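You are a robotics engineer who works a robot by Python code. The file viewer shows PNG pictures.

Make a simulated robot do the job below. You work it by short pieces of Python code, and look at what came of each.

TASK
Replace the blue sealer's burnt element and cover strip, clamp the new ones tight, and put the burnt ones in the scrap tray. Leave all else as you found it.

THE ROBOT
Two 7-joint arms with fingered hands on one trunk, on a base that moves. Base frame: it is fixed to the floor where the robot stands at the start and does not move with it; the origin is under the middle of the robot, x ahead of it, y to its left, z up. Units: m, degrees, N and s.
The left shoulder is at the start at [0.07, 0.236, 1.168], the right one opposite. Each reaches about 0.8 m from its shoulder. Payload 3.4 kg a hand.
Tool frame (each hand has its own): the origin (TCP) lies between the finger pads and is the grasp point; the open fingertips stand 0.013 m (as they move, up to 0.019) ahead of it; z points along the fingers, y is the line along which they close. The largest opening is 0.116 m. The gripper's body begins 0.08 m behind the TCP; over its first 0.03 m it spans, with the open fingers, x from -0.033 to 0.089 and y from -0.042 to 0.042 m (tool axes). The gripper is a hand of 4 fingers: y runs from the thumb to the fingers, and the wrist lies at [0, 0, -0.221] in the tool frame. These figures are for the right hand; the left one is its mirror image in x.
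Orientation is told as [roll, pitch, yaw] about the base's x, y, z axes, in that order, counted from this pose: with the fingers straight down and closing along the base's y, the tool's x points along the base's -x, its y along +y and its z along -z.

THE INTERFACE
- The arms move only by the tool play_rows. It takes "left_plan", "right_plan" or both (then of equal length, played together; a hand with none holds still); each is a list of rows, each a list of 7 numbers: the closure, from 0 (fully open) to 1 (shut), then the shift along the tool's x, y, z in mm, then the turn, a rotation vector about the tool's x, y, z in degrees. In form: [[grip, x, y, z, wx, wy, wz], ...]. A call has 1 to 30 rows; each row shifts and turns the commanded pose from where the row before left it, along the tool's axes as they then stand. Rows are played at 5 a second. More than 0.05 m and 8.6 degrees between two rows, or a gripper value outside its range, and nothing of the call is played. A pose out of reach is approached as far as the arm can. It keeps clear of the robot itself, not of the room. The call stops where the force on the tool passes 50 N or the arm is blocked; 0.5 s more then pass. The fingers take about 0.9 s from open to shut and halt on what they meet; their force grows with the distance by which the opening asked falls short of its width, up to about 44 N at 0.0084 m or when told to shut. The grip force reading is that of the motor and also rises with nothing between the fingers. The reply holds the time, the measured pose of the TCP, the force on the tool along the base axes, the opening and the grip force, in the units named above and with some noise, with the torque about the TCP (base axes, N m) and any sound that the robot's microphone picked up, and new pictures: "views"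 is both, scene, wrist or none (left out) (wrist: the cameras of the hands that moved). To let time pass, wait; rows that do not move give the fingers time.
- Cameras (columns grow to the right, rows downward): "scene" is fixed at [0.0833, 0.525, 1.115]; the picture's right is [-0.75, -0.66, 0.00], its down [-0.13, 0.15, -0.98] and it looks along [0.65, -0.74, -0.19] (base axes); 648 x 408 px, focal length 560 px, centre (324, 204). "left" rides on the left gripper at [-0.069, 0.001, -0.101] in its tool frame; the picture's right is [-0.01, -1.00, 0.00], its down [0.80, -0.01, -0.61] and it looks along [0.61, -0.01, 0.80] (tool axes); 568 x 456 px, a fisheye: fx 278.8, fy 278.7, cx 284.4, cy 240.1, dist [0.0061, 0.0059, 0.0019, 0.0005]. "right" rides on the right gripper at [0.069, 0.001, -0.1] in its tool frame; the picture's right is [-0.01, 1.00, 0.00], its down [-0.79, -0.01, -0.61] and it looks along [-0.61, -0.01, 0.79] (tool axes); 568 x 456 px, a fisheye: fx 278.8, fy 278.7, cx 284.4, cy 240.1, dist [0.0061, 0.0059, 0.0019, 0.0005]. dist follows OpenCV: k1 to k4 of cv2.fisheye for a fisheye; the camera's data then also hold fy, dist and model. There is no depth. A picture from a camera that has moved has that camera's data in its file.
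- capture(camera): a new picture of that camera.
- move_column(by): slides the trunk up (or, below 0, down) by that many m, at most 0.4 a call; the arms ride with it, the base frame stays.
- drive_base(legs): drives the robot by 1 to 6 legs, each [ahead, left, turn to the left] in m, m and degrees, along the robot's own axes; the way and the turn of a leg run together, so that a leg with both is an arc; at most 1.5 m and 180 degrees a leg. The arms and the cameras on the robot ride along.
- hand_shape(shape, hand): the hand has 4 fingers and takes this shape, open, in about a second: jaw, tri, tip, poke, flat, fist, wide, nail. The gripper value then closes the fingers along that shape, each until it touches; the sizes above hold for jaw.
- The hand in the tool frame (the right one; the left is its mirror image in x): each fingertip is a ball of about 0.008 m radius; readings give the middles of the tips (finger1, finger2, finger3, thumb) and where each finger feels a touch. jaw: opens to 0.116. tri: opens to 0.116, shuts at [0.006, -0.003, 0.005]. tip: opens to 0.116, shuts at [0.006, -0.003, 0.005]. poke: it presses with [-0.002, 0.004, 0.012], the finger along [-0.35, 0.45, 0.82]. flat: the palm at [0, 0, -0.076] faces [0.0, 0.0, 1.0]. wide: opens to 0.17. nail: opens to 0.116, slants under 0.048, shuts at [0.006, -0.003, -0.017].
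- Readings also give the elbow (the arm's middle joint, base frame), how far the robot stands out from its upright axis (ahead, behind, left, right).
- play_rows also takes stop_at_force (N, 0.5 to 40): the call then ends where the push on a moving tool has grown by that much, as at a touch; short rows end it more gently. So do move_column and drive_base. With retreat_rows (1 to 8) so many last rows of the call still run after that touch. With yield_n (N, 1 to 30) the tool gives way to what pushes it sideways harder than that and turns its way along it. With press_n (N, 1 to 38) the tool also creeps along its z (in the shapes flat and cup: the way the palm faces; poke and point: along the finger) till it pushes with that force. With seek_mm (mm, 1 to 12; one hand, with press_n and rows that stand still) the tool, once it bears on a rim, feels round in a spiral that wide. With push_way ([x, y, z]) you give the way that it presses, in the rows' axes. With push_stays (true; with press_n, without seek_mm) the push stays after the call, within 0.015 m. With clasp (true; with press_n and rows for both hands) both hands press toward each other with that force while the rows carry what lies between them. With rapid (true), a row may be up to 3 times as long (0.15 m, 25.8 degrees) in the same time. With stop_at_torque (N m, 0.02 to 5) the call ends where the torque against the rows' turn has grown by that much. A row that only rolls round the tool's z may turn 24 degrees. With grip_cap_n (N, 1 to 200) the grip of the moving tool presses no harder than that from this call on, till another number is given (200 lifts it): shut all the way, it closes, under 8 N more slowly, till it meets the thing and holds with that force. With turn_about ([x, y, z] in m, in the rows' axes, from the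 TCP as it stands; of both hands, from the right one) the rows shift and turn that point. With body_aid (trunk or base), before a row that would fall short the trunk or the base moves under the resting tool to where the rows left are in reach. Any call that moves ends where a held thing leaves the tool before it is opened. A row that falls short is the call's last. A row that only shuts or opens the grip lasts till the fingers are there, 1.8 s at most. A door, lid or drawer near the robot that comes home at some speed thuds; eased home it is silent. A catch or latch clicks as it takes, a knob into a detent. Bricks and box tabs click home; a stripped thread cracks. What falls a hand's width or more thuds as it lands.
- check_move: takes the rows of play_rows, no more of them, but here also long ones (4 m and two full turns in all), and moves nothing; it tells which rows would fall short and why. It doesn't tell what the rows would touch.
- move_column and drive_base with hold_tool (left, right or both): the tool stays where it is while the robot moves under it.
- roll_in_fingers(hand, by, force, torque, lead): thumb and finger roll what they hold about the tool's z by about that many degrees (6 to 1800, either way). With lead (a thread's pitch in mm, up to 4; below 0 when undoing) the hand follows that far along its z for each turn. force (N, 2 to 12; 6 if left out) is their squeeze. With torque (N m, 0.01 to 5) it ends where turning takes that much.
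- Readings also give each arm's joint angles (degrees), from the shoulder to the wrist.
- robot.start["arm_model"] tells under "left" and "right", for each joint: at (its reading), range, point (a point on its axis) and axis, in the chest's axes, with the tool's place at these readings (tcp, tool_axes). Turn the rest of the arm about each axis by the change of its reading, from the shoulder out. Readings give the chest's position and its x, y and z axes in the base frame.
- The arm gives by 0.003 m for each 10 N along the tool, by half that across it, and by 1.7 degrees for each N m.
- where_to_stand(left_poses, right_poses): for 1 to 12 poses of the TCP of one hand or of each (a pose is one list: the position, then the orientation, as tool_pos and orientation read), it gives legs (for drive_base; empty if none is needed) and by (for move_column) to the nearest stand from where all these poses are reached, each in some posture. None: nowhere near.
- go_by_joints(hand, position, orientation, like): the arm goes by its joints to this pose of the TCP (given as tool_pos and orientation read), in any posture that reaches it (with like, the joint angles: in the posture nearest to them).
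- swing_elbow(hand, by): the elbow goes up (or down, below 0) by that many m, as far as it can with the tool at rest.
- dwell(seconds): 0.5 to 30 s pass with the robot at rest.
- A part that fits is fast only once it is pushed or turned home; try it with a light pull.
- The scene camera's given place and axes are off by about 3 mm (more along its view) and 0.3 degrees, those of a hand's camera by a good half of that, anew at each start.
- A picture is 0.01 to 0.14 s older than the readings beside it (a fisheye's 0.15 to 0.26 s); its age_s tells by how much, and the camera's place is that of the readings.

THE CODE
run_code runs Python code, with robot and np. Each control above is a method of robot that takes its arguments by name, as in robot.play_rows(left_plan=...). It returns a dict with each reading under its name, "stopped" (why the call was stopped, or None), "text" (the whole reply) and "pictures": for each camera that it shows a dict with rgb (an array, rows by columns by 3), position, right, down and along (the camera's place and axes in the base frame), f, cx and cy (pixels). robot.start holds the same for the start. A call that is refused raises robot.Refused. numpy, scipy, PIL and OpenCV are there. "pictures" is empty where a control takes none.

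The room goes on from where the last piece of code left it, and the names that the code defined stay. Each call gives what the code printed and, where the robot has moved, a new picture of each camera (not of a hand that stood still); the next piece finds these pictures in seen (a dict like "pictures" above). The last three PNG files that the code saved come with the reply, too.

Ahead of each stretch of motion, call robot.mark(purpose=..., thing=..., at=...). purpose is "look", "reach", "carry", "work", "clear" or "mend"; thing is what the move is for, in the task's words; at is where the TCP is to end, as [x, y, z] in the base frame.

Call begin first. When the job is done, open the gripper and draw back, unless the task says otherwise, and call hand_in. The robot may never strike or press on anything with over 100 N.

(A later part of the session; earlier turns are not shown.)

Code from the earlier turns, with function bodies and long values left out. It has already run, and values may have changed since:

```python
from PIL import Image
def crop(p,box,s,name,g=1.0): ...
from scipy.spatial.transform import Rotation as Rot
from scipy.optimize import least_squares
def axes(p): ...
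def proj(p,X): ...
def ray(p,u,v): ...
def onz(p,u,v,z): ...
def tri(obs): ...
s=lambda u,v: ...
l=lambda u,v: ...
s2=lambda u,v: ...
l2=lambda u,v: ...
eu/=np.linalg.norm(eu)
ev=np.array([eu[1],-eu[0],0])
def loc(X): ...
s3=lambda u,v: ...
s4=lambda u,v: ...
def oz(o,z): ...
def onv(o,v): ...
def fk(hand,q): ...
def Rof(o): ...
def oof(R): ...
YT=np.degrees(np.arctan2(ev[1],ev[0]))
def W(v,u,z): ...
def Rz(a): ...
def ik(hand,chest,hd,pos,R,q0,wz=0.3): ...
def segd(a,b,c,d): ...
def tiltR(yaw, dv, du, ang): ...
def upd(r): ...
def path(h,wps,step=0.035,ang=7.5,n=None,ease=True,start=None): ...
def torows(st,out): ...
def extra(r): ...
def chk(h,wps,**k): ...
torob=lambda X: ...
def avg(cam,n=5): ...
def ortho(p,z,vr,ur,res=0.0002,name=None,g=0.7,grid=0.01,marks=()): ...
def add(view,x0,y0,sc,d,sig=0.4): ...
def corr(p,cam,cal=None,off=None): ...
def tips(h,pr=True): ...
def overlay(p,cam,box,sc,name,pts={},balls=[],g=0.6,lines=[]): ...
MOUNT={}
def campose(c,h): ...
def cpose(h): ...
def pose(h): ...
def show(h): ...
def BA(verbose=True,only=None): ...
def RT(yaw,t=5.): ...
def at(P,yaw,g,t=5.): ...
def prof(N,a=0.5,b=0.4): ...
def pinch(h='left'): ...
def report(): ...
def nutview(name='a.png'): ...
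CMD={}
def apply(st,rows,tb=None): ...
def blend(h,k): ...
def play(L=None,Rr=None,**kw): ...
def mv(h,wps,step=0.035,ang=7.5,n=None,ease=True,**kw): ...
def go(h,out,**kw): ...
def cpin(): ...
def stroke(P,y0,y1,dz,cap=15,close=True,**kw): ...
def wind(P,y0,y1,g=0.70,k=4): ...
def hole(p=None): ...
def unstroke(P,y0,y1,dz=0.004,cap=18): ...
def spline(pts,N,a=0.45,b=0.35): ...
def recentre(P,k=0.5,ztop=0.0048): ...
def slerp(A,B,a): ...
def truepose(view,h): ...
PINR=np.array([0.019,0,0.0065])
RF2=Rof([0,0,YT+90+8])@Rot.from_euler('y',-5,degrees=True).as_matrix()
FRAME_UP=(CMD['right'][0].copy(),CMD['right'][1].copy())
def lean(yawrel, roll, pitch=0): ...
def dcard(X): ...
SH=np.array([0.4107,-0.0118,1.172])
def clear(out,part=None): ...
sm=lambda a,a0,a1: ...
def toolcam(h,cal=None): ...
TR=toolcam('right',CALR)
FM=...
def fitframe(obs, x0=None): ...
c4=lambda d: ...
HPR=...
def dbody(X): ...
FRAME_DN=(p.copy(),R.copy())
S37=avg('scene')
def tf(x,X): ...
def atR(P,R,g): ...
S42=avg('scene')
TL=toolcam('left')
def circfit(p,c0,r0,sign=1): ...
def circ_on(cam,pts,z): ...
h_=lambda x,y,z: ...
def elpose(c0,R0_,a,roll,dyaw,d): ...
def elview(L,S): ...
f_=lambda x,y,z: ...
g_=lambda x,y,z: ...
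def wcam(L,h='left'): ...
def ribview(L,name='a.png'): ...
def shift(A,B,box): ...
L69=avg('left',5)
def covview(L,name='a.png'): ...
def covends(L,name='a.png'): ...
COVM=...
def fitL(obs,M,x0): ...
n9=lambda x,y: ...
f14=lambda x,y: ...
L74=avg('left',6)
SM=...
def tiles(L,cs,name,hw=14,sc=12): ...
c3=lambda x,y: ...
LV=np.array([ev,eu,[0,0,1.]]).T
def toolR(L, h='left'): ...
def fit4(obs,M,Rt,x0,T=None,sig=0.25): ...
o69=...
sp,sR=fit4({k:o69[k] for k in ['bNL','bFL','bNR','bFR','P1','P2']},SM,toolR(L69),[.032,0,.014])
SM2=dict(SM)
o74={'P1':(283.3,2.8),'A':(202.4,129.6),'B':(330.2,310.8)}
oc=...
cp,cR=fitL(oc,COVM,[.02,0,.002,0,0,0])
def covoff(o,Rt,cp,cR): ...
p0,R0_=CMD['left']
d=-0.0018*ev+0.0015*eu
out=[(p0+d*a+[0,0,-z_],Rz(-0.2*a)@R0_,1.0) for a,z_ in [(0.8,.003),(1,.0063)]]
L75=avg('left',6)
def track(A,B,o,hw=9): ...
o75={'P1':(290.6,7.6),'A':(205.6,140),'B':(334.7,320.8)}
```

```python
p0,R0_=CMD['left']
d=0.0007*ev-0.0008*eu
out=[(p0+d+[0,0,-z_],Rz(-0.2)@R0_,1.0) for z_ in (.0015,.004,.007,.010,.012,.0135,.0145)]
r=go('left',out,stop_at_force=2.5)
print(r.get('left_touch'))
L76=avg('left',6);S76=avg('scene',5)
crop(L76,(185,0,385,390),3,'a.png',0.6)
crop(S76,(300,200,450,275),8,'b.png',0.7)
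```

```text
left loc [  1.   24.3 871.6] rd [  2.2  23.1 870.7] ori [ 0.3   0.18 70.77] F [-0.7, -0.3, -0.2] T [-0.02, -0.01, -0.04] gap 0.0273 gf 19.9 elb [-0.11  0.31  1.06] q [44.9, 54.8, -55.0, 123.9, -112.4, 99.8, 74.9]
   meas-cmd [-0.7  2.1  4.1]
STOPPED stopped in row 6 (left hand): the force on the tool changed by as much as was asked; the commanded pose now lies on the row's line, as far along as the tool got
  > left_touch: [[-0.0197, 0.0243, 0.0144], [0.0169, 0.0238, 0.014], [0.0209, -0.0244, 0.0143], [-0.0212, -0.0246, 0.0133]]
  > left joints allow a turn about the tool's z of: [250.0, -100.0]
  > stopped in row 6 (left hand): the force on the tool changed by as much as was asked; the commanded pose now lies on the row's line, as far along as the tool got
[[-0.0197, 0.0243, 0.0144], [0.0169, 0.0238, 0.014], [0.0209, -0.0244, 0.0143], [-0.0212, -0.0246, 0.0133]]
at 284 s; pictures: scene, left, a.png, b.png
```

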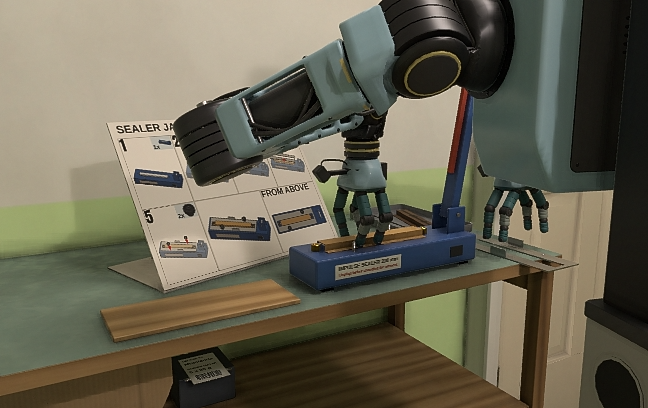

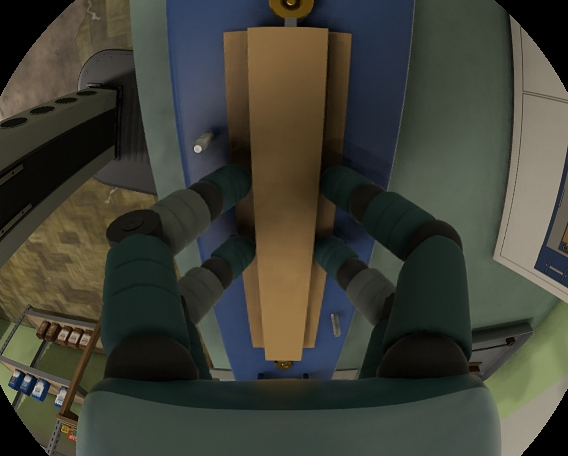

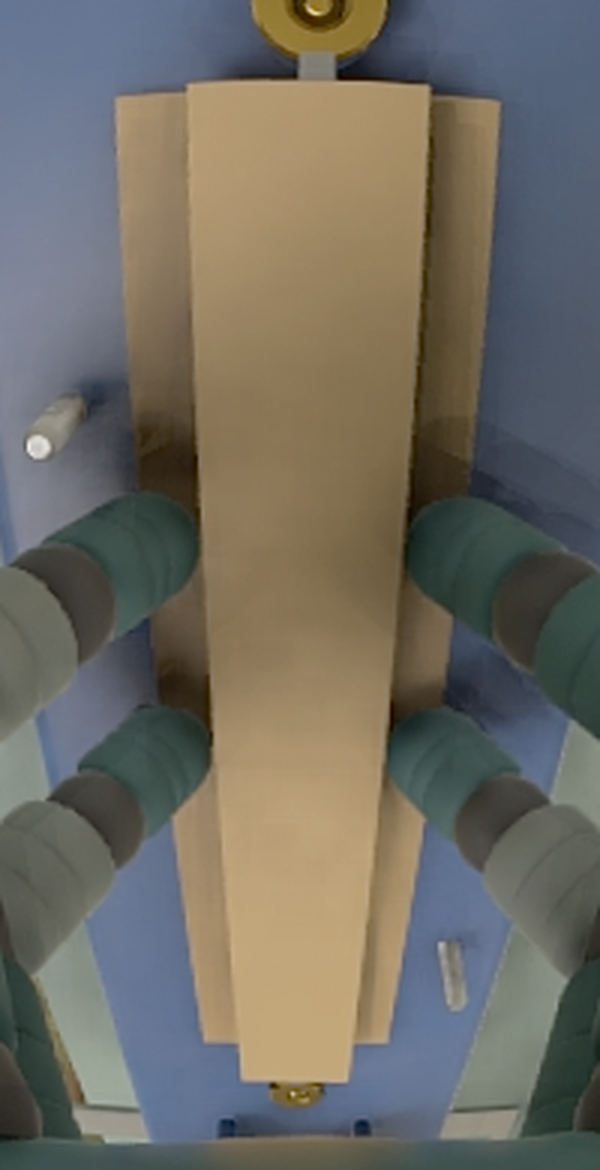

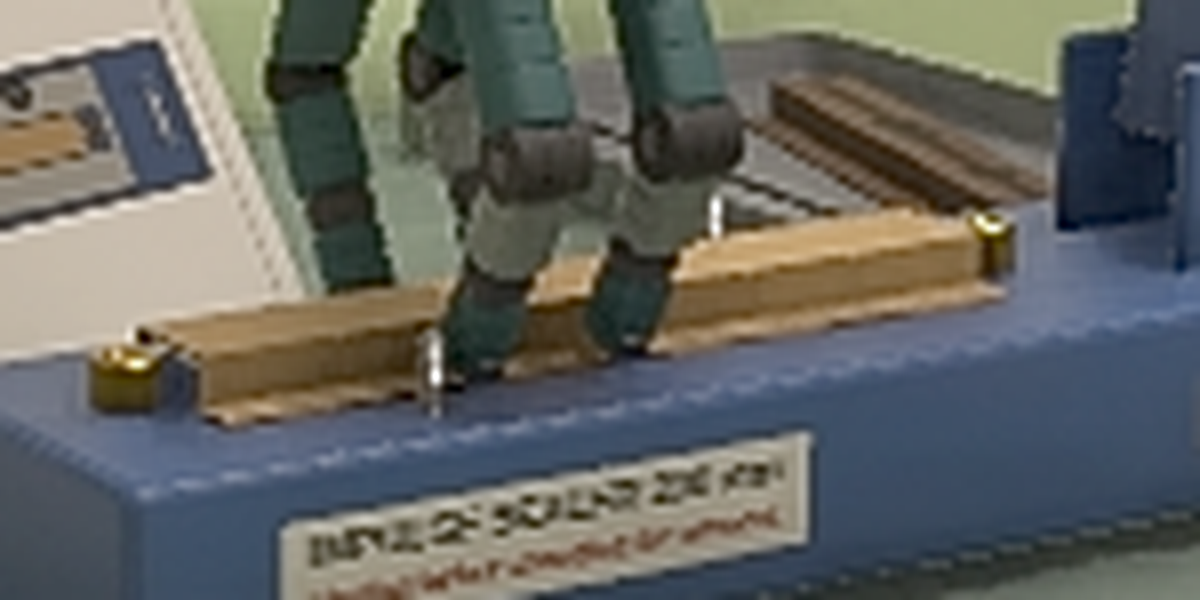

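```python
o76={'P1':c3(316,3),'P2':c3(297,1094),'A':c3(38,446),'B':c3(457,1003)}
covoff(o76,pose('left')[1],cp,cR)
p0,R0_=CMD['left']
tg=W(.005,.19,.955);RS=Rof([0,0,YT+90])
robot.mark(purpose="clear",thing="new cover strip",at=[float(x) for x in tg])
pp,f=spline([p0+[0,0,.008],p0+[0,0,.06],W(.004,.10,.955),tg],8,0.5,0.4)
out=[(p0,R0_,0.70),(p0+[0,0,.002],R0_,0.70),(p0+[0,0,.008],R0_,0.70)]+[(q,slerp(R0_,RS,a),0.70) for q,a in zip(pp,f)]
r=go('left',out)
L77=avg('left',6);S77=avg('scene',5);R15=avg('right',6)
crop(L77,(205,170,365,390),5,'a.png',0.6)
crop(S77,(300,200,450,275),8,'b.png',0.7)
Image.fromarray(R15['rgb']).resize((1136,912),Image.BICUBIC).save('c.png')
```

```text
pos [22.18 -0.23  5.47] rot [-0.03  0.23  0.4 ] res [ 0.1  0.2  0.4 -0.6 -0.3 -0.3 -0.1  0.6]
near cover bottom rel. bar top (v,u,z) [-0.65  0.87 -9.21]
mid cover bottom rel. bar top (v,u,z) [-0.52  0.87 -9.46]
far cover bottom rel. bar top (v,u,z) [-0.38  0.87 -9.7 ]
left loc [  7.6 188.3 955.4] rd [  6.3 187.4 954.7] ori [-0.28 -0.13 69.66] F [0.8, 0.9, -0.1] T [0.02, 0.0, 0.02] gap 0.0353 gf 0.1 elb [-0.21  0.4   1.19] q [41.5, 96.0, -41.1, 129.3, -86.6, 87.5, 49.8]
   meas-cmd [ 2.6 -1.7  0.4]
  > left joints allow a turn about the tool's z of: [220.0, -120.0]
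at 287 s; pictures: scene, left, a.png, b.png, c.png
```

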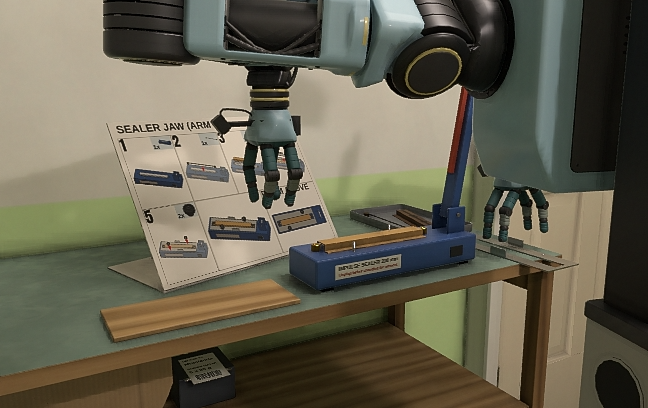

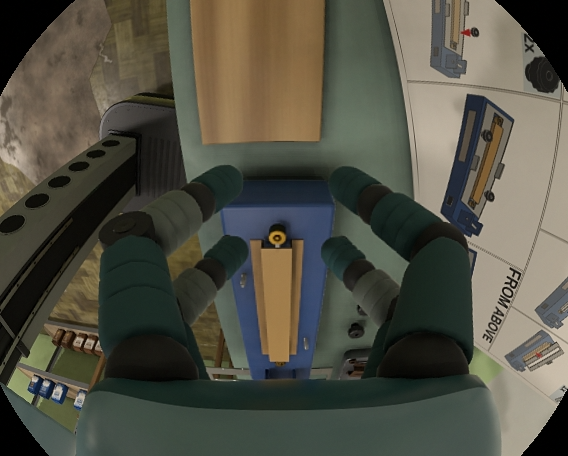

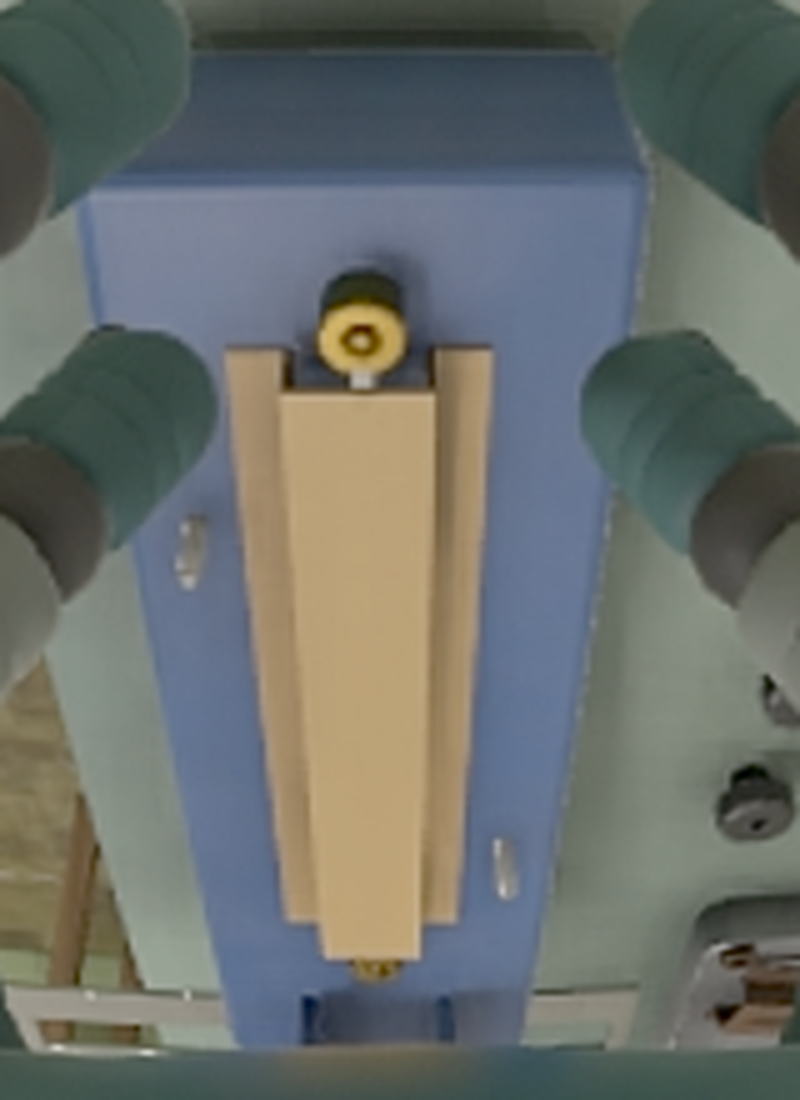

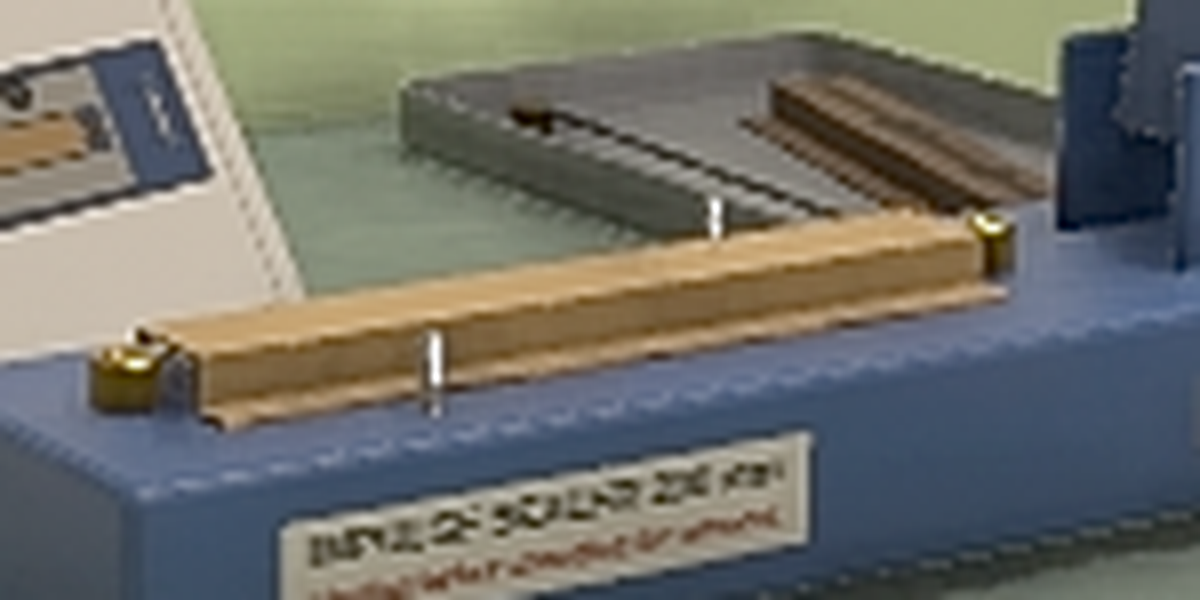

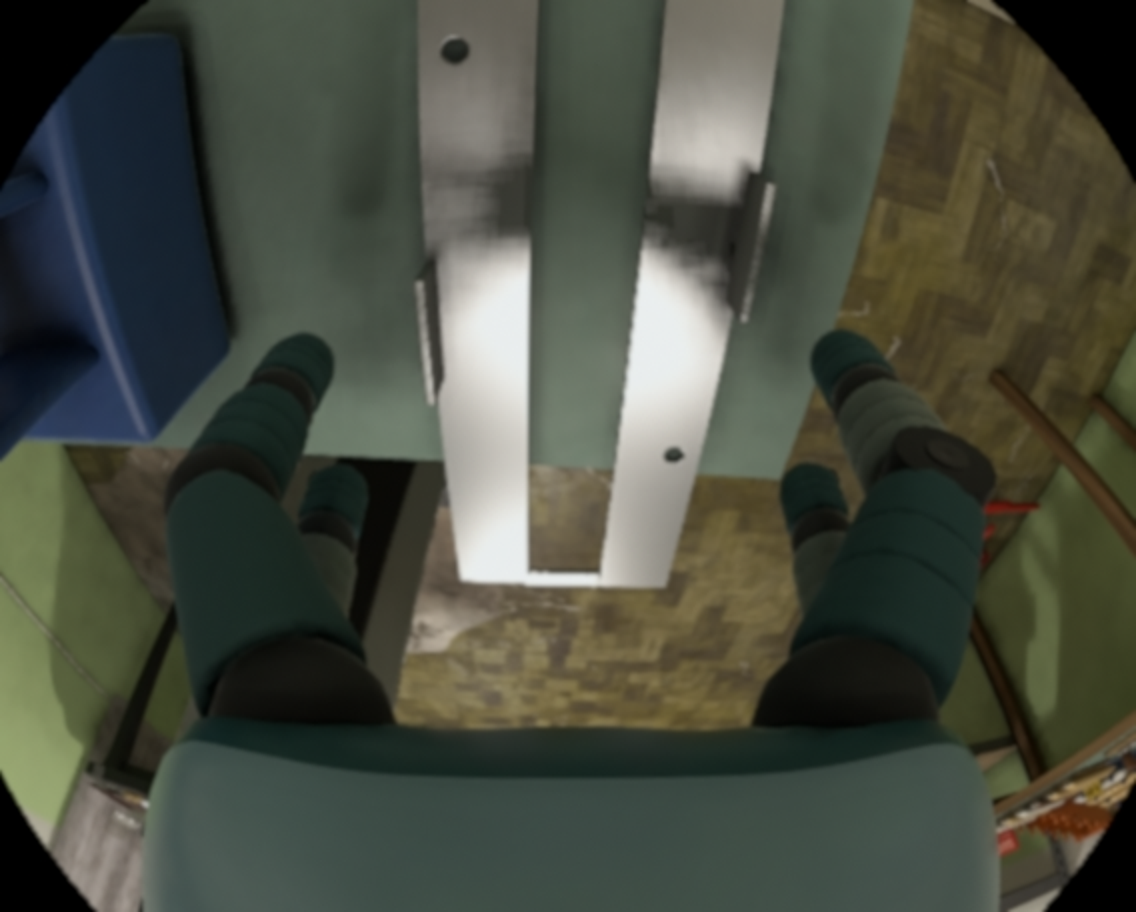

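```python
print({k:(np.array(v)*1000).round(1).tolist() for k,v in FM.items()})
for nm_,P_ in [('UP',FRAME_UP),('DN',FRAME_DN)]: print(nm_,(1000*loc(P_[0])).round(1),oof(P_[1]).round(2),(1000*loc(P_[0]+P_[1]@PINR)).round(1))
print(oof(RF2),YT)
for k in range(3,16):
    L_=globals()['R%d'%k]
    if isinstance(L_,dict):
        Rt=toolR(L_,'right');pt=L_['position']-Rt@MOUNT['right'][0];print(k,(1000*loc(pt)).round(1),oof(Rt).round(1))
ims=[crop(S_,(300,215,450,265),8,'a.png',0.7) for S_ in (S37,S42,S77)]
im=Image.new('RGB',(1200,1200))
for k,i in enumerate(ims): im.paste(i,(0,400*k))
im.save('a.png')
im=Image.new('RGB',(568*3,456*2))
for k,n_ in enumerate(['R9','R10','R11','R12','R13','R14']): im.paste(Image.fromarray(globals()[n_]['rgb']),((k%3)*568,(k//3)*456))
im.save('b.png')
```

```text
{'holeB': [33.9, -59.7, 0.0], 'holeA': [-33.9, 59.7, 0.0], 'tabN_R': [-41.4, -33.5, 15.0], 'tabN_L': [-41.4, 3.3, 15.0], 'tabF_R': [41.4, -3.3, 15.0], 'tabF_L': [41.4, 33.5, 15.0], 'pl_farL': [42.8, 130.4, 0.0], 'pl_nearL': [-42.8, 130.4, 0.0], 'pl_farR': [42.8, -130.4, 0.0], 'pl_nearR': [-42.8, -130.4, 0.0], 'winNL': [-14.2, 122.3, 0.0], 'winFL': [14.2, 122.3, 0.0]}
UP [ -0.7  17.6 900. ] [ 0.07 -5.22 78.55] [  1.9  -0.6 891.8]
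DN [ -40.7 -307.8  821. ] [ -0.16  -3.54 165.08] [ -22.2 -306.3  813.3]
[ 0.     -5.     78.2325] -19.767530726190625
3 [  2.5   1.  896. ] [-0.1  0.1 89.9]
4 [  2.6  -1.5 871.2] [-0.1  0.2 90. ]
5 [  2.4  -3.  871.3] [-0.   0.1 89.6]
6 [  2.7  -3.4 874.8] [ 0.   0.5 88. ]
7 [  2.2  -1.3 872.7] [-0.2  0.1 88.7]
8 [  0.5  16.9 876.3] [ 0.1 -5.5 79. ]
9 [ -1.3  18.3 873.8] [ 0.2 -5.5 78.9]
10 [ -0.5  17.6 899.7] [ 0.2 -5.5 78.9]
11 [-164.4 -124.9  931.7] [ 0.2 -5.6 79. ]
12 [-164.2 -127.7  930.7] [ 0.1 -5.6 79. ]
13 [ -38.  -306.9  824.8] [ -0.4  -3.6 165. ]
14 [ -41.6 -307.1  848.7] [ -0.4  -3.5 165. ]
15 [ -41.4 -306.2  849.4] [ -0.3  -3.5 165.1]
at 287 s; pictures: a.png, b.png
```

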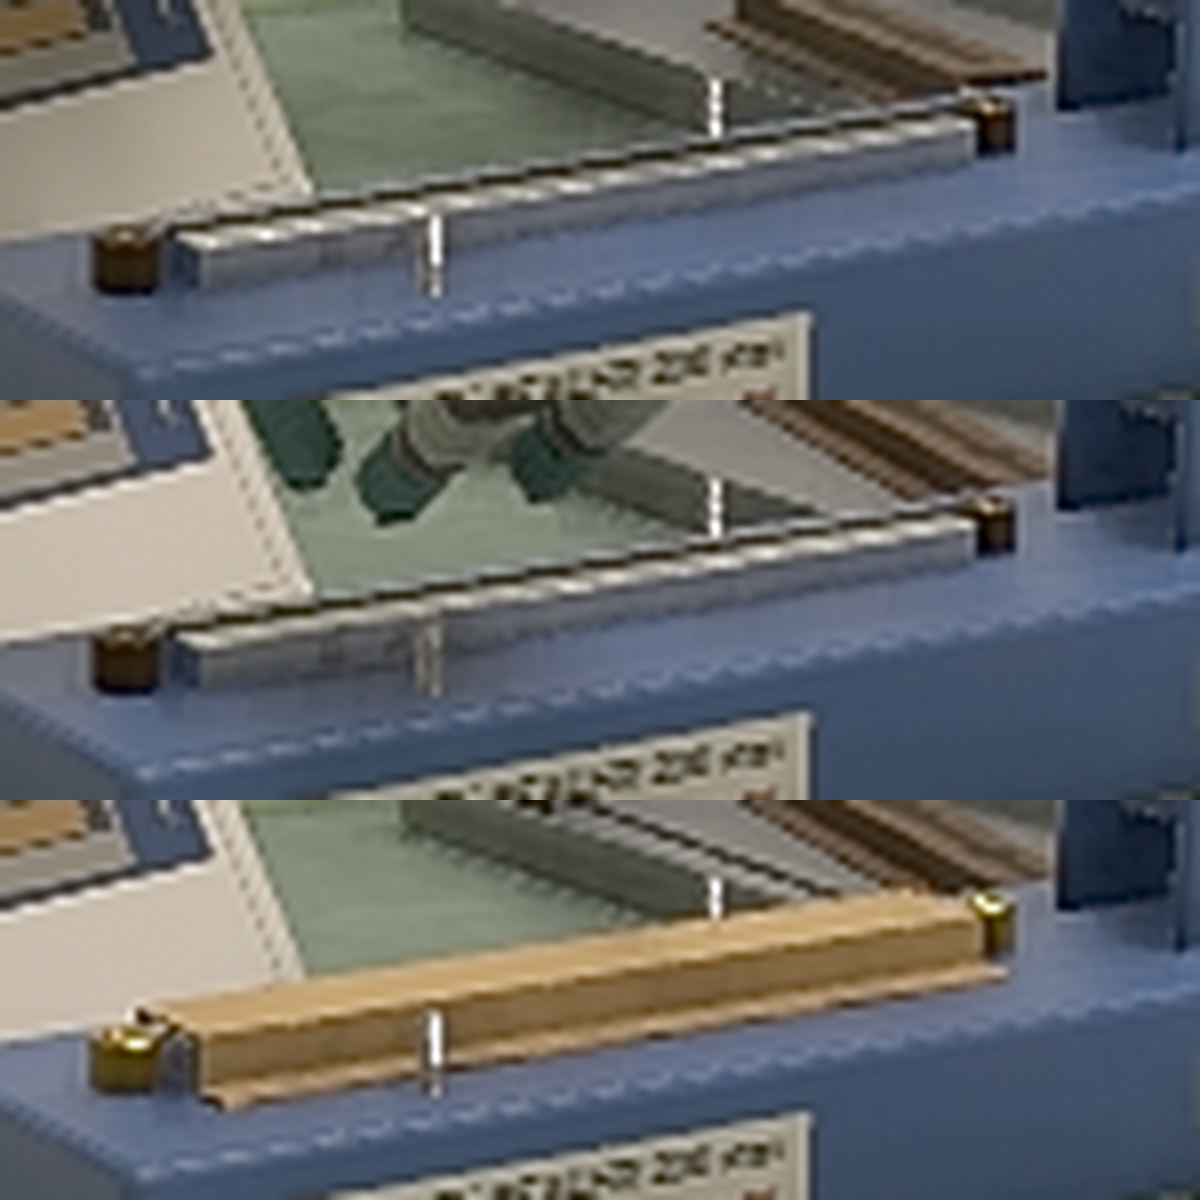

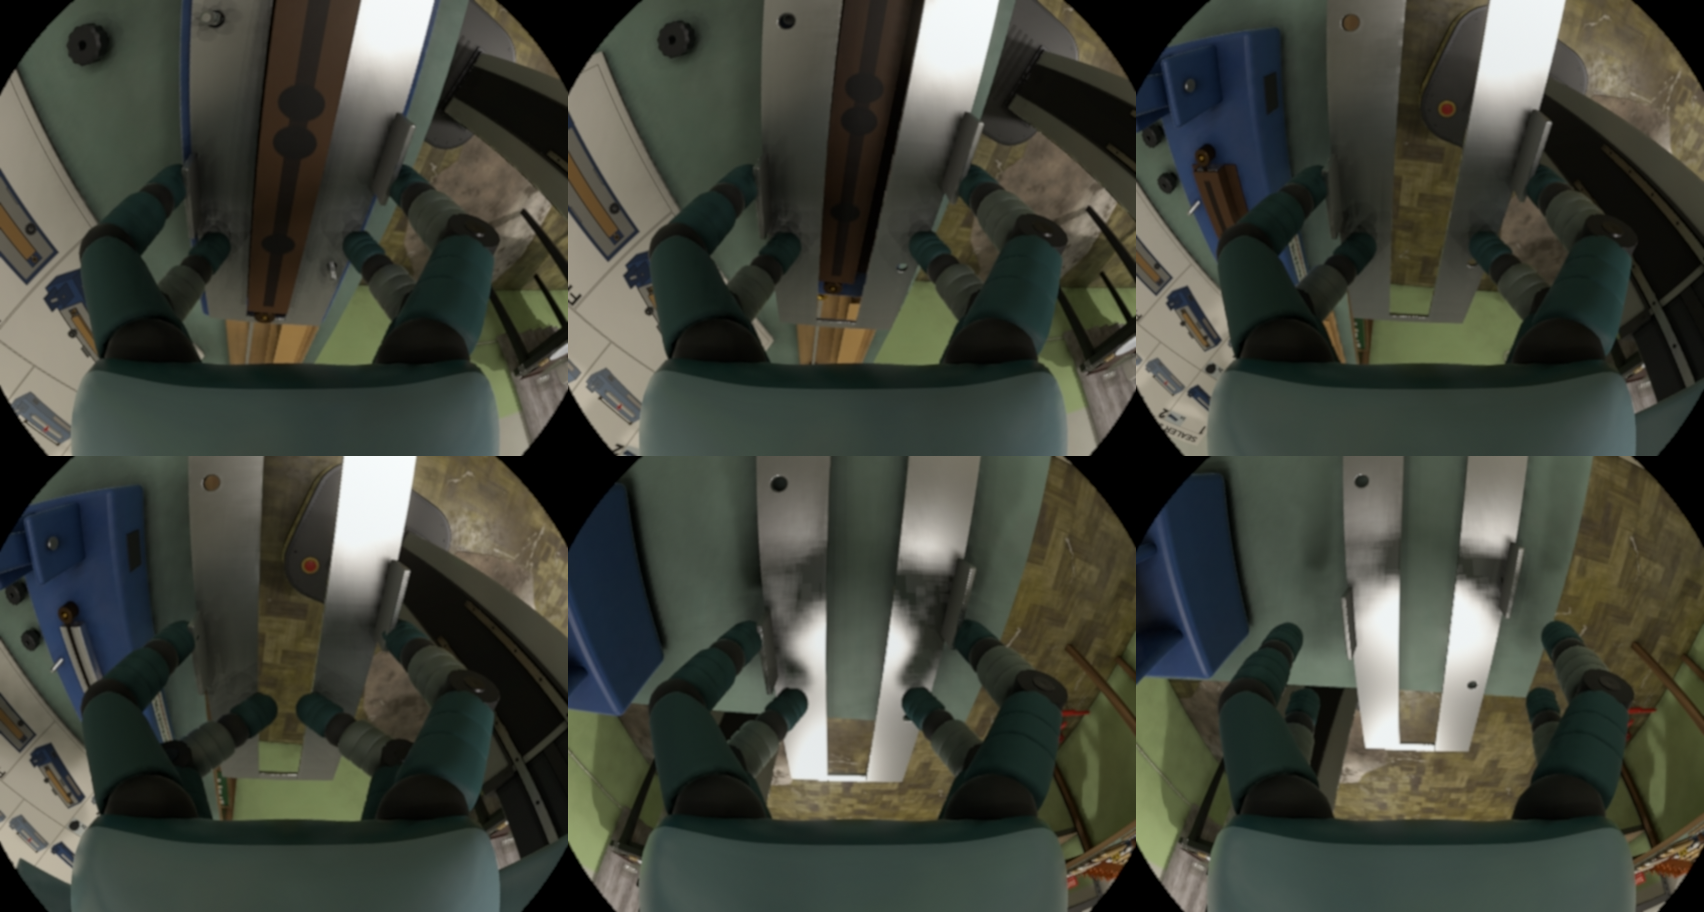

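```python
h2=lambda x,y:(x/2,y/2)
of={'holeB':h2(455,50),'holeA':h2(673,455),'tabF_R':h2(420,282),'tabF_L':h2(431,403),'tabN_R':h2(771,184),'tabN_L':h2(744,320),'pl_farL':h2(461,581),'pl_nearL':h2(667,586),'winFL':h2(529,572),'winNL':h2(600,573)}
tiles(R15,list(of.values()),'a.png')
fp,fR=fitframe(of)
p,R=pose('right');C_=p+R@fp;Fw=R@fR
print((1000*loc(C_)).round(1),np.degrees(Rot.from_matrix(Fw@LV.T).as_rotvec()).round(2))
for k in of: print(k,(proj(TR,fp+fR@np.array(FM[k]))[0]-of[k]).round(1))
tips('right');show('right')
```

```text
pos [23.6  4.  47.1] rot [0.13 3.32 3.42] rms 0.39
[ -20.5 -308.2  801. ] [ 0.36 -0.18 91.42]
holeB [0.1 0.4]
holeA [ 0.6 -0.6]
tabF_R [-0.3 -0.4]
tabF_L [0.1 0.6]
tabN_R [ 0.2 -0.4]
tabN_L [-0.   0.3]
pl_farL [ 0.2 -0.1]
pl_nearL [-0.9  0.3]
winFL [ 0.3 -0.3]
winNL [-0.2  0.2]
tips tool [[19.5, 61.4, 5.1], [-19.2, 61.8, 4.8], [-19.7, -60.6, 5.8], [18.5, -60.0, 5.0]] 
 loc [[-17.1, -365.7, 842.8], [-55.5, -369.4, 845.5], [-66.4, -247.4, 845.1], [-28.3, -244.8, 843.6]]
right loc [ -41.4 -306.2  849.4] rd [ -42.2 -305.7  849. ] ori [ -0.27  -3.52 165.09] F [0.5, 1.0, -0.1] T [-0.01, -0.02, 0.0] gap 0.1069 gf 0.0 elb [-0.24 -0.52  1.13] q [80.4, 39.7, -95.6, 105.1, -97.7, 83.0, -43.5]
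at 287 s; pictures: a.png
```

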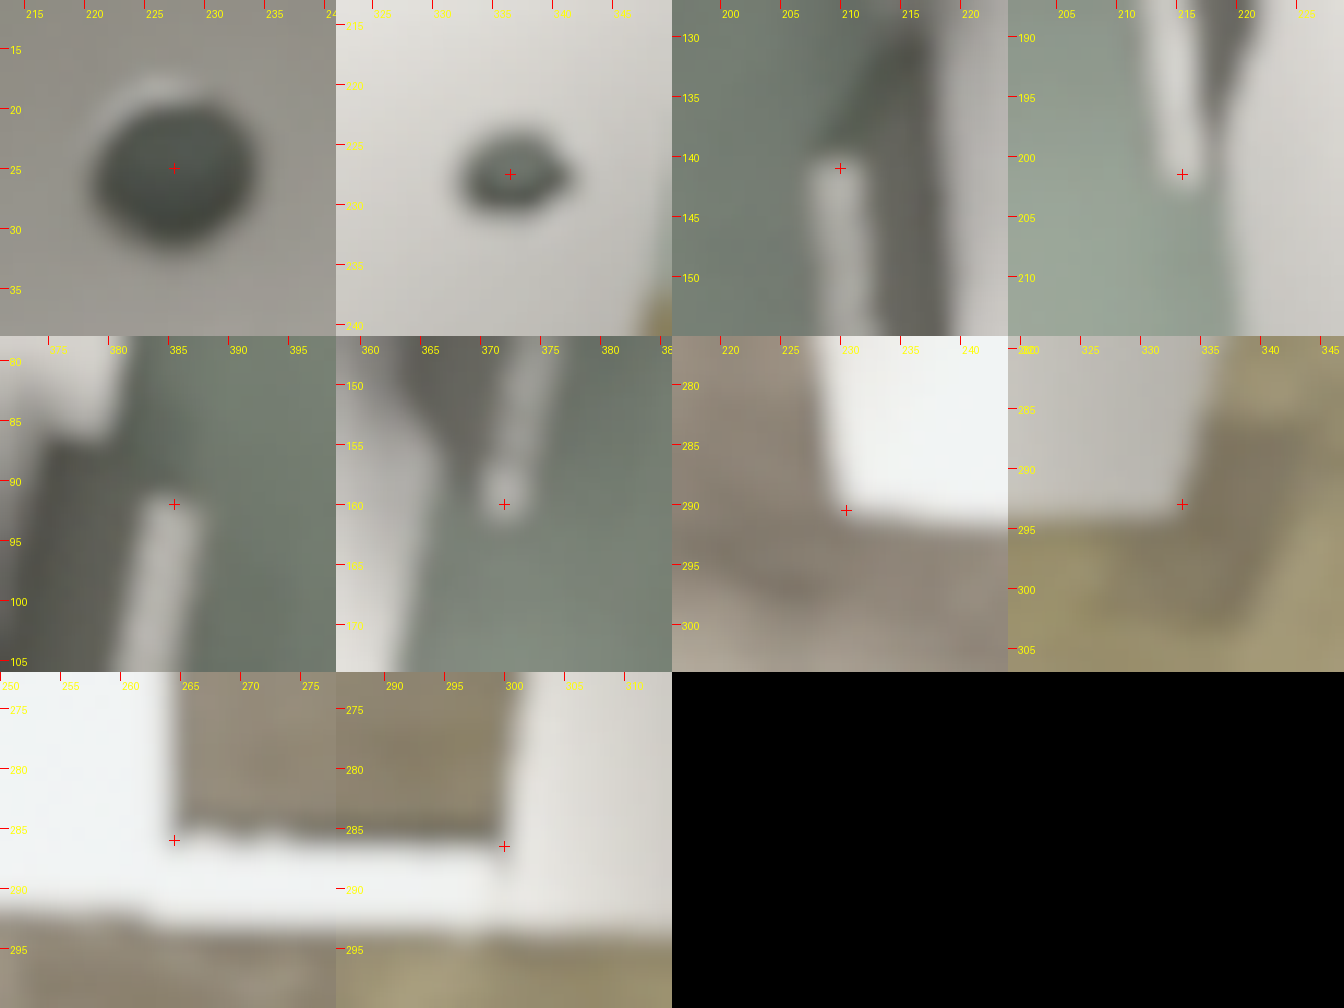

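```python
print('robot',loc(np.array([.2191,-.1663,0])).round(3),'SH',loc(SH).round(3),np.round(HPR,3).tolist())
FY=91.42;OFFY=7.0
PG=C_.copy();PG[2]=C_[2]+.0083
def RFr(fy): return Rof([0,-5,YT+90+OFFY+fy])
def rpose(P,fy,g): R=RFr(fy);return (np.array(P)-R@PINR,R,g)
print(oof(RFr(0)),oof(RFr(FY)))
PE=W(.0018,-.0003,.8905)
ctrl=[PG,PG+[0,0,.085],W(-.10,-.33,.915),W(-.235,-.27,.915),W(-.19,-.06,.915),W(-.06,.012,.915),PE+[0,0,.03],PE]
pp,f=spline(ctrl,20,0.35,0.3)
fyf=lambda a: FY*(1-np.interp(a,[0.10,0.2,0.72,0.82],[0,0.08,0.95,1]))
carry=[rpose(q,fyf(a),0.45) for q,a in zip(pp,f)]
def rectd(P,fy,X):
    d=loc(X)[:2]-loc(P)[:2];c,s=np.cos(np.radians(fy)),np.sin(np.radians(fy))
    a,b=abs(c*d[0]+s*d[1])-.043,abs(-s*d[0]+c*d[1])-.1304
    return np.hypot(max(a,0),max(b,0))
for q,a,(p_,R_,g) in zip(pp,f,carry):
    fy=fyf(a);H_=[p_+R_@np.array(h) for h in HPR]
    print((1000*loc(q)).round(0),'fy %.0f'%fy,'frame-arm %.3f'%rectd(q,fy,W(0,-.172,.9)),'body %.3f'%min(rectd(q,fy,W(v_,u_,.85)) for v_ in (-.05,.05) for u_ in np.arange(-.197,.14,.02)),'robot %.3f'%rectd(q,fy,np.array([.2191,-.1663,.9])),'hand-arm %.3f'%min(segd(x,x,W(0,-.17,.86),W(0,-.21,1.2)) for x in H_))
pre=[rpose(PG+[0,0,.022],FY,0.16),rpose(PG,FY,0.16)]
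rows=torows(CMD['right'],pre+carry)
print(np.abs(np.array(rows)[:,1:4]).max(),np.linalg.norm(np.array(rows)[:,1:4],axis=1).max(),np.linalg.norm(np.array(rows)[:,4:],axis=1).max())
print(robot.check_move(right_plan=rows)['text'][:600])
```

```text
robot [-0.42  -0.072  0.   ] SH [-0.292  0.138  1.172] [[-0.035, -0.058, 0.01], [-0.035, 0.058, 0.01], [-0.035, -0.077, -0.06], [-0.035, 0.077, -0.06], [-0.035, -0.045, -0.12], [-0.035, 0.045, -0.12], [-0.035, -0.04, -0.25], [-0.035, 0.04, -0.25], [0.035, -0.058, 0.01], [0.035, 0.058, 0.01], [0.035, -0.077, -0.06], [0.035, 0.077, -0.06], [0.035, -0.045, -0.12], [0.035, 0.045, -0.12], [0.035, -0.04, -0.25], [0.035, 0.04, -0.25], [0.1, -0.02, -0.09], [0.1, -0.02, -0.13], [0.1, 0.02, -0.09], [0.1, 0.02, -0.13]]
[ 0.     -5.     77.2325] [  0.      -5.     168.6525]
[ -21. -308.  819.] fy 91 frame-arm 0.093 body 0.066 robot 0.332 hand-arm 0.057
[ -28. -309.  845.] fy 91 frame-arm 0.093 body 0.067 robot 0.327 hand-arm 0.057
[ -45. -309.  867.] fy 90 frame-arm 0.094 body 0.068 robot 0.311 hand-arm 0.060
[ -67. -303.  882.] fy 86 frame-arm 0.093 body 0.064 robot 0.288 hand-arm 0.066
[ -90. -292.  893.] fy 79 frame-arm 0.092 body 0.058 robot 0.260 hand-arm 0.070
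[-110. -275.  901.] fy 71 frame-arm 0.091 body 0.050 robot 0.234 hand-arm 0.075
[-126. -254.  906.] fy 63 frame-arm 0.088 body 0.042 robot 0.214 hand-arm 0.079
[-138. -229.  909.] fy 54 frame-arm 0.083 body 0.034 robot 0.191 hand-arm 0.079
[-144. -202.  911.] fy 46 frame-arm 0.078 body 0.025 robot 0.168 hand-arm 0.076
[-145. -175.  913.] fy 38 frame-arm 0.073 body 0.018 robot 0.163 hand-arm 0.074
[-141. -147.  914.] fy 30 frame-arm 0.067 body 0.012 robot 0.177 hand-arm 0.072
[-134. -121.  914.] fy 22 frame-arm 0.063 body 0.007 robot 0.206 hand-arm 0.072
[-123.  -96.  915.] fy 13 frame-arm 0.059 body 0.005 robot 0.240 hand-arm 0.074
[-109.  -72.  915.] fy 5 frame-arm 0.056 body 0.004 robot 0.267 hand-arm 0.077
[-92. -51. 914.] fy 2 frame-arm 0.044 body 0.000 robot 0.286 hand-arm 0.077
[-72. -32. 914.] fy 0 frame-arm 0.031 body 0.000 robot 0.305 hand-arm 0.080
[-49. -16. 912.] fy 0 frame-arm 0.027 body 0.000 robot 0.328 hand-arm 0.086
[-25.  -4. 909.] fy 0 frame-arm 0.037 body 0.000 robot 0.352 hand-arm 0.095
[ -1.  -0. 898.] fy 0 frame-arm 0.042 body 0.006 robot 0.376 hand-arm 0.094
[  2.  -0. 890.] fy 0 frame-arm 0.041 body 0.005 robot 0.379 hand-arm 0.093
25.961086125205654 29.500709910266195 8.201216745720789
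every row is in reach
right fingertips at the last pose, as now bent (base frame): [[0.58, -0.228, 0.892], [0.588, -0.191, 0.895], [0.707, -0.218, 0.895], [0.699, -0.254, 0.892]]
at 287 s; pictures: scene
```

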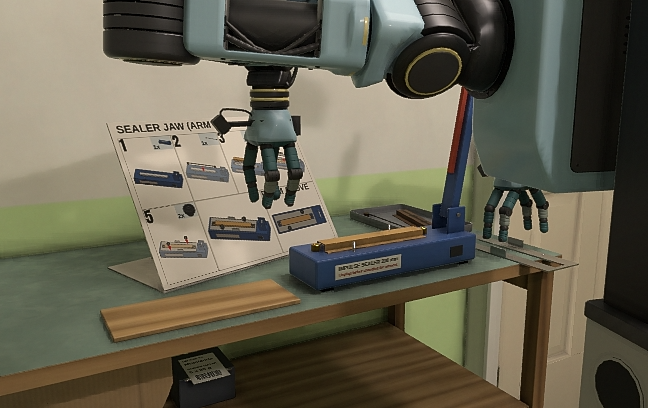

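```python
def mkcarry(PG):
    ctrl=[PG,PG+[0,0,.085],W(-.10,-.33,.915),W(-.245,-.27,.915),W(-.21,-.02,.915),W(-.075,.045,.915),PE+[0,0,.03],PE]
    pp,f=spline(ctrl,20,0.35,0.3);return pp,f,[rpose(q,fyf(a),0.45) for q,a in zip(pp,f)]
pp,f,carry=mkcarry(PG)
for q,a in list(zip(pp,f))[8:]:
    fy=fyf(a);print((1000*loc(q)).round(0),'fy %.0f'%fy,'bracket %.3f'%min(rectd(q,fy,W(v_,u_,.9)) for v_ in (-.025,0,.025) for u_ in (-.15,-.17,-.19)),'robot %.3f'%rectd(q,fy,np.array([.2191,-.1663,.9])))
print(robot.check_move(right_plan=torows(CMD['right'],pre+carry))['text'][:100])
p0,R0_=CMD['right'];err=p0-pose('right')[0];print(err*1000)
pT,RT_,_=rpose(PG+[0,0,.003],FY,0.16)
robot.mark(purpose="reach",thing="clamp frame",at=[float(x) for x in rpose(PG,FY,0)[0]])
out=[(p0+(pT-p0)*np.array([min(1,1.8*a)]*2+[a]),slerp(R0_,RT_,min(1,1.8*a)),0.08+0.08*a) for a in prof(4,0.7,0.5)]
r=go('right',out)
R16=avg('right',6)
Image.fromarray(R16['rgb']).resize((1136,912),Image.BICUBIC).save('a.png')
tips('right')
```

```text
[-152. -192.  911.] fy 46 bracket 0.047 robot 0.156
[-155. -163.  912.] fy 38 bracket 0.043 robot 0.152
[-153. -134.  913.] fy 30 bracket 0.040 robot 0.167
[-147. -106.  914.] fy 22 bracket 0.039 robot 0.198
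[-137.  -79.  914.] fy 13 bracket 0.040 robot 0.231
[-122.  -54.  915.] fy 5 bracket 0.043 robot 0.255
[-104.  -32.  914.] fy 2 bracket 0.031 robot 0.275
[-81. -14. 914.] fy 0 bracket 0.014 robot 0.296
[-55.  -1. 912.] fy 0 bracket 0.019 robot 0.322
[-27.   5. 909.] fy 0 bracket 0.024 robot 0.350
[ -1.   1. 898.] fy 0 bracket 0.021 robot 0.376
[  2.  -0. 890.] fy 0 bracket 0.019 robot 0.379
every row is in reach
right fingertips at the last pose, as now bent (base frame): [[0.58, -0.227, 0
[-0.0912 -1.5579 -0.5103]
right loc [ -41.5 -311.7  821.7] rd [ -41.2 -310.8  822.4] ori [ -0.02  -4.89 168.55] F [-0.3, -0.2, -0.1] T [-0.01, 0.0, 0.01] gap 0.0986 gf 0.0 elb [-0.23 -0.52  1.12] q [78.0, 38.1, -97.3, 101.3, -99.2, 81.3, -48.5]
   meas-cmd [-2.9 -0.8  1.3]
  > right joints allow a turn about the tool's z of: [220.0, -120.0]
tips tool [[19.2, 57.0, 4.3], [-19.1, 55.6, 4.7], [-19.2, -56.9, 5.2], [19.4, -57.1, 5.0]] 
 loc [[-14.7, -365.4, 815.8], [-52.7, -369.5, 818.6], [-69.1, -258.2, 818.2], [-31.0, -252.4, 815.1]]
at 289 s; pictures: scene, right, a.png
```

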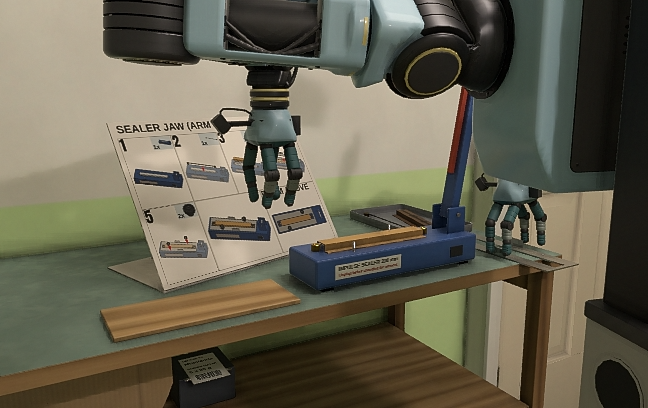

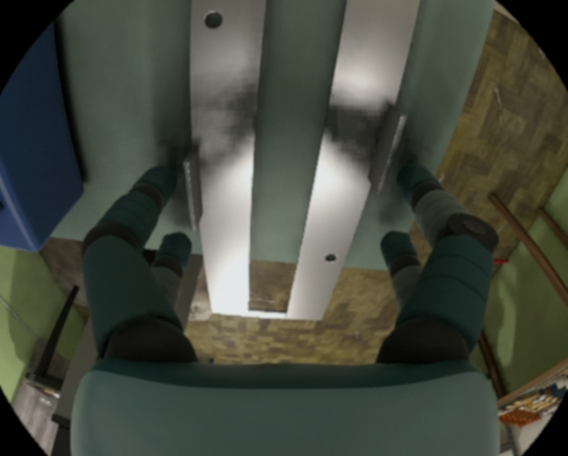

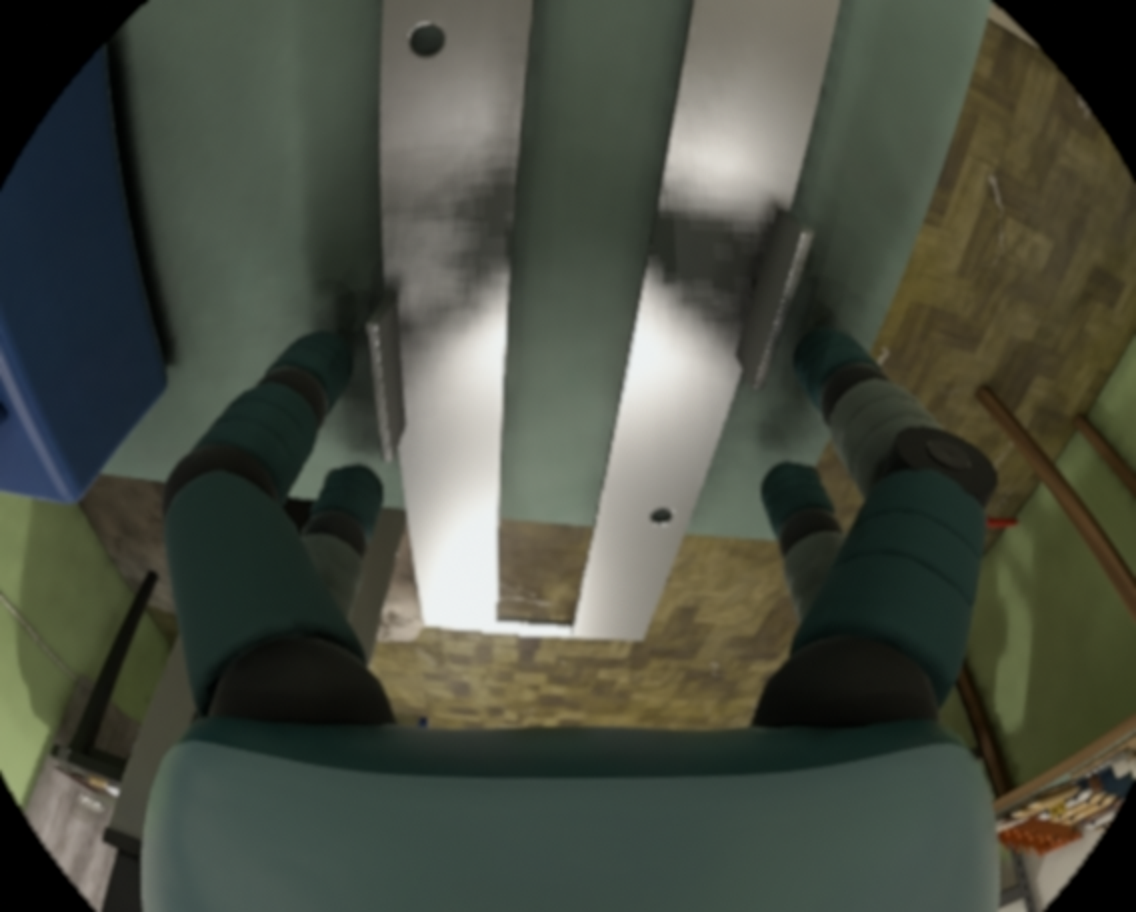

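```python
of={'holeB':h2(427,39),'holeA':h2(661,515),'tabF_R':h2(373,324),'tabF_L':h2(389,459),'tabN_R':h2(805,233),'tabN_L':h2(758,386),'pl_farL':h2(424,626),'pl_nearL':h2(644,639),'winFL':h2(497,620),'winNL':h2(574,624)}
tiles(R16,list(of.values()),'a.png')
fp,fR=fitframe(of)
p,R=pose('right');C2=p+R@fp;Fw=R@fR
print((1000*loc(C2)).round(1),np.degrees(Rot.from_matrix(Fw@LV.T).as_rotvec()).round(2))
print('pinch in frame',(1000*fR.T@(PINR-fp)).round(2))
t,w=tips('right',False)
for x in t: print((1000*fR.T@(x-fp)).round(1))
# earlier grasp for comparison
o9={'holeB':(212,18.5),'holeA':(333,268),'pl_farL':(209,313),'pl_nearL':(323,323)}
```

```text
pos [21.2  0.4 19.5] rot [0.19 4.77 6.86] rms 0.58
[ -22.2 -309.2  800.5] [ 0.07  0.14 91.45]
pinch in frame [ 0.21  1.17 13.1 ]
[-56.3  -6.   15.2]
[-59.5  32.1  18. ]
[52.2 45.7 17.7]
[57.   7.5 14.7]
at 289 s; pictures: a.png
```

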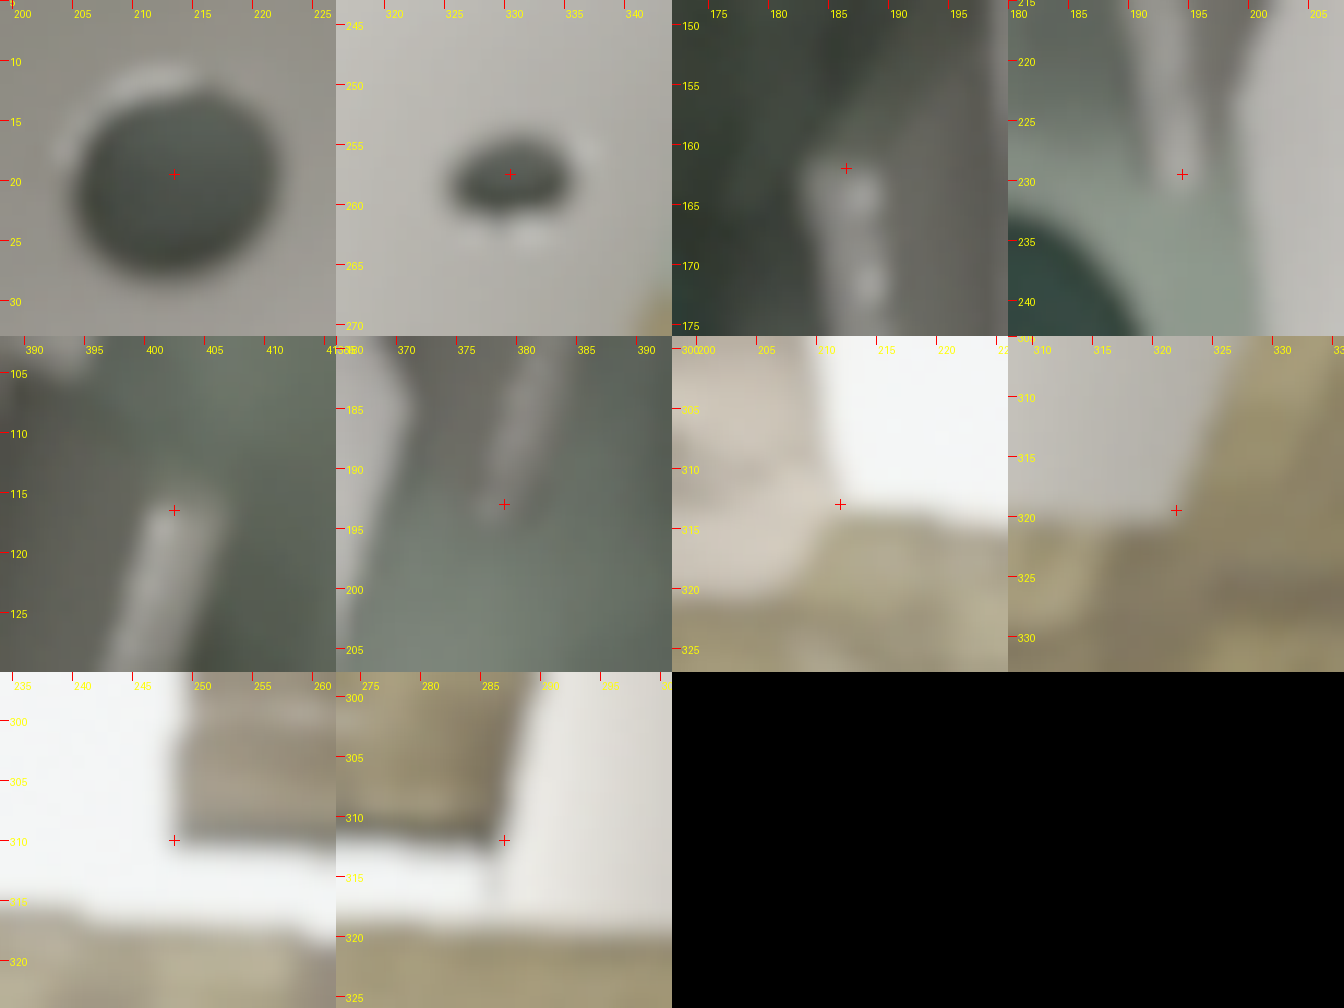

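```python
p0,R0_=CMD['right']
d=Fw@np.array([-0.0002,-0.0012,0]);d[2]=0
out=[(p0+d*a+[0,0,-z_],R0_,0.16) for a,z_ in [(.7,.0035),(1,.0063)]]
r=go('right',out,stop_at_force=2.5)
R17=avg('right',6)
o17=track(R16,R17,of,8)
tiles(R17,list(o17.values()),'a.png')
fp,fR=fitframe(o17)
print('pinch in frame',(1000*fR.T@(PINR-fp)).round(2))
t,w=tips('right',False)
for x in t: print((1000*fR.T@(x-fp)).round(1))
```

```text
right loc [ -39.3 -310.6  815.6] rd [ -38.6 -310.8  815.2] ori [ -0.02  -4.92 168.45] F [0.5, 0.2, -0.2] T [0.01, 0.04, 0.0] gap 0.0986 gf 0.1 elb [-0.23 -0.52  1.11] q [77.4, 37.5, -97.6, 100.2, -99.6, 80.6, -49.0]
   meas-cmd [-1.2  0.6  1.1]
  > right joints allow a turn about the tool's z of: [220.0, -120.0]
holeB [-7.    3.67] 0.98
holeA [-1.33  9.33] 0.99
tabF_R [-6.33 10.  ] 0.94
tabF_L [ 7.17 -2.33] 0.67
tabN_R [2.   8.17] 0.99
tabN_L [0.83 8.17] 0.92
pl_farL [-3.17  7.17] 0.9
pl_nearL [-1.67  7.  ] 0.96
winFL [-2.    7.83] 0.97
winNL [-1.83  7.67] 0.99
pos [19.3 -0.4 15.8] rot [-1.59  4.23  6.84] rms 3.63
pinch in frame [-0.67 -0.49  9.32]
[-57.3  -7.6   9.7]
[-60.5  30.5  12.1]
[51.2 43.9 15.2]
[56.   5.7 12.6]
at 290 s; pictures: scene, right, a.png
```

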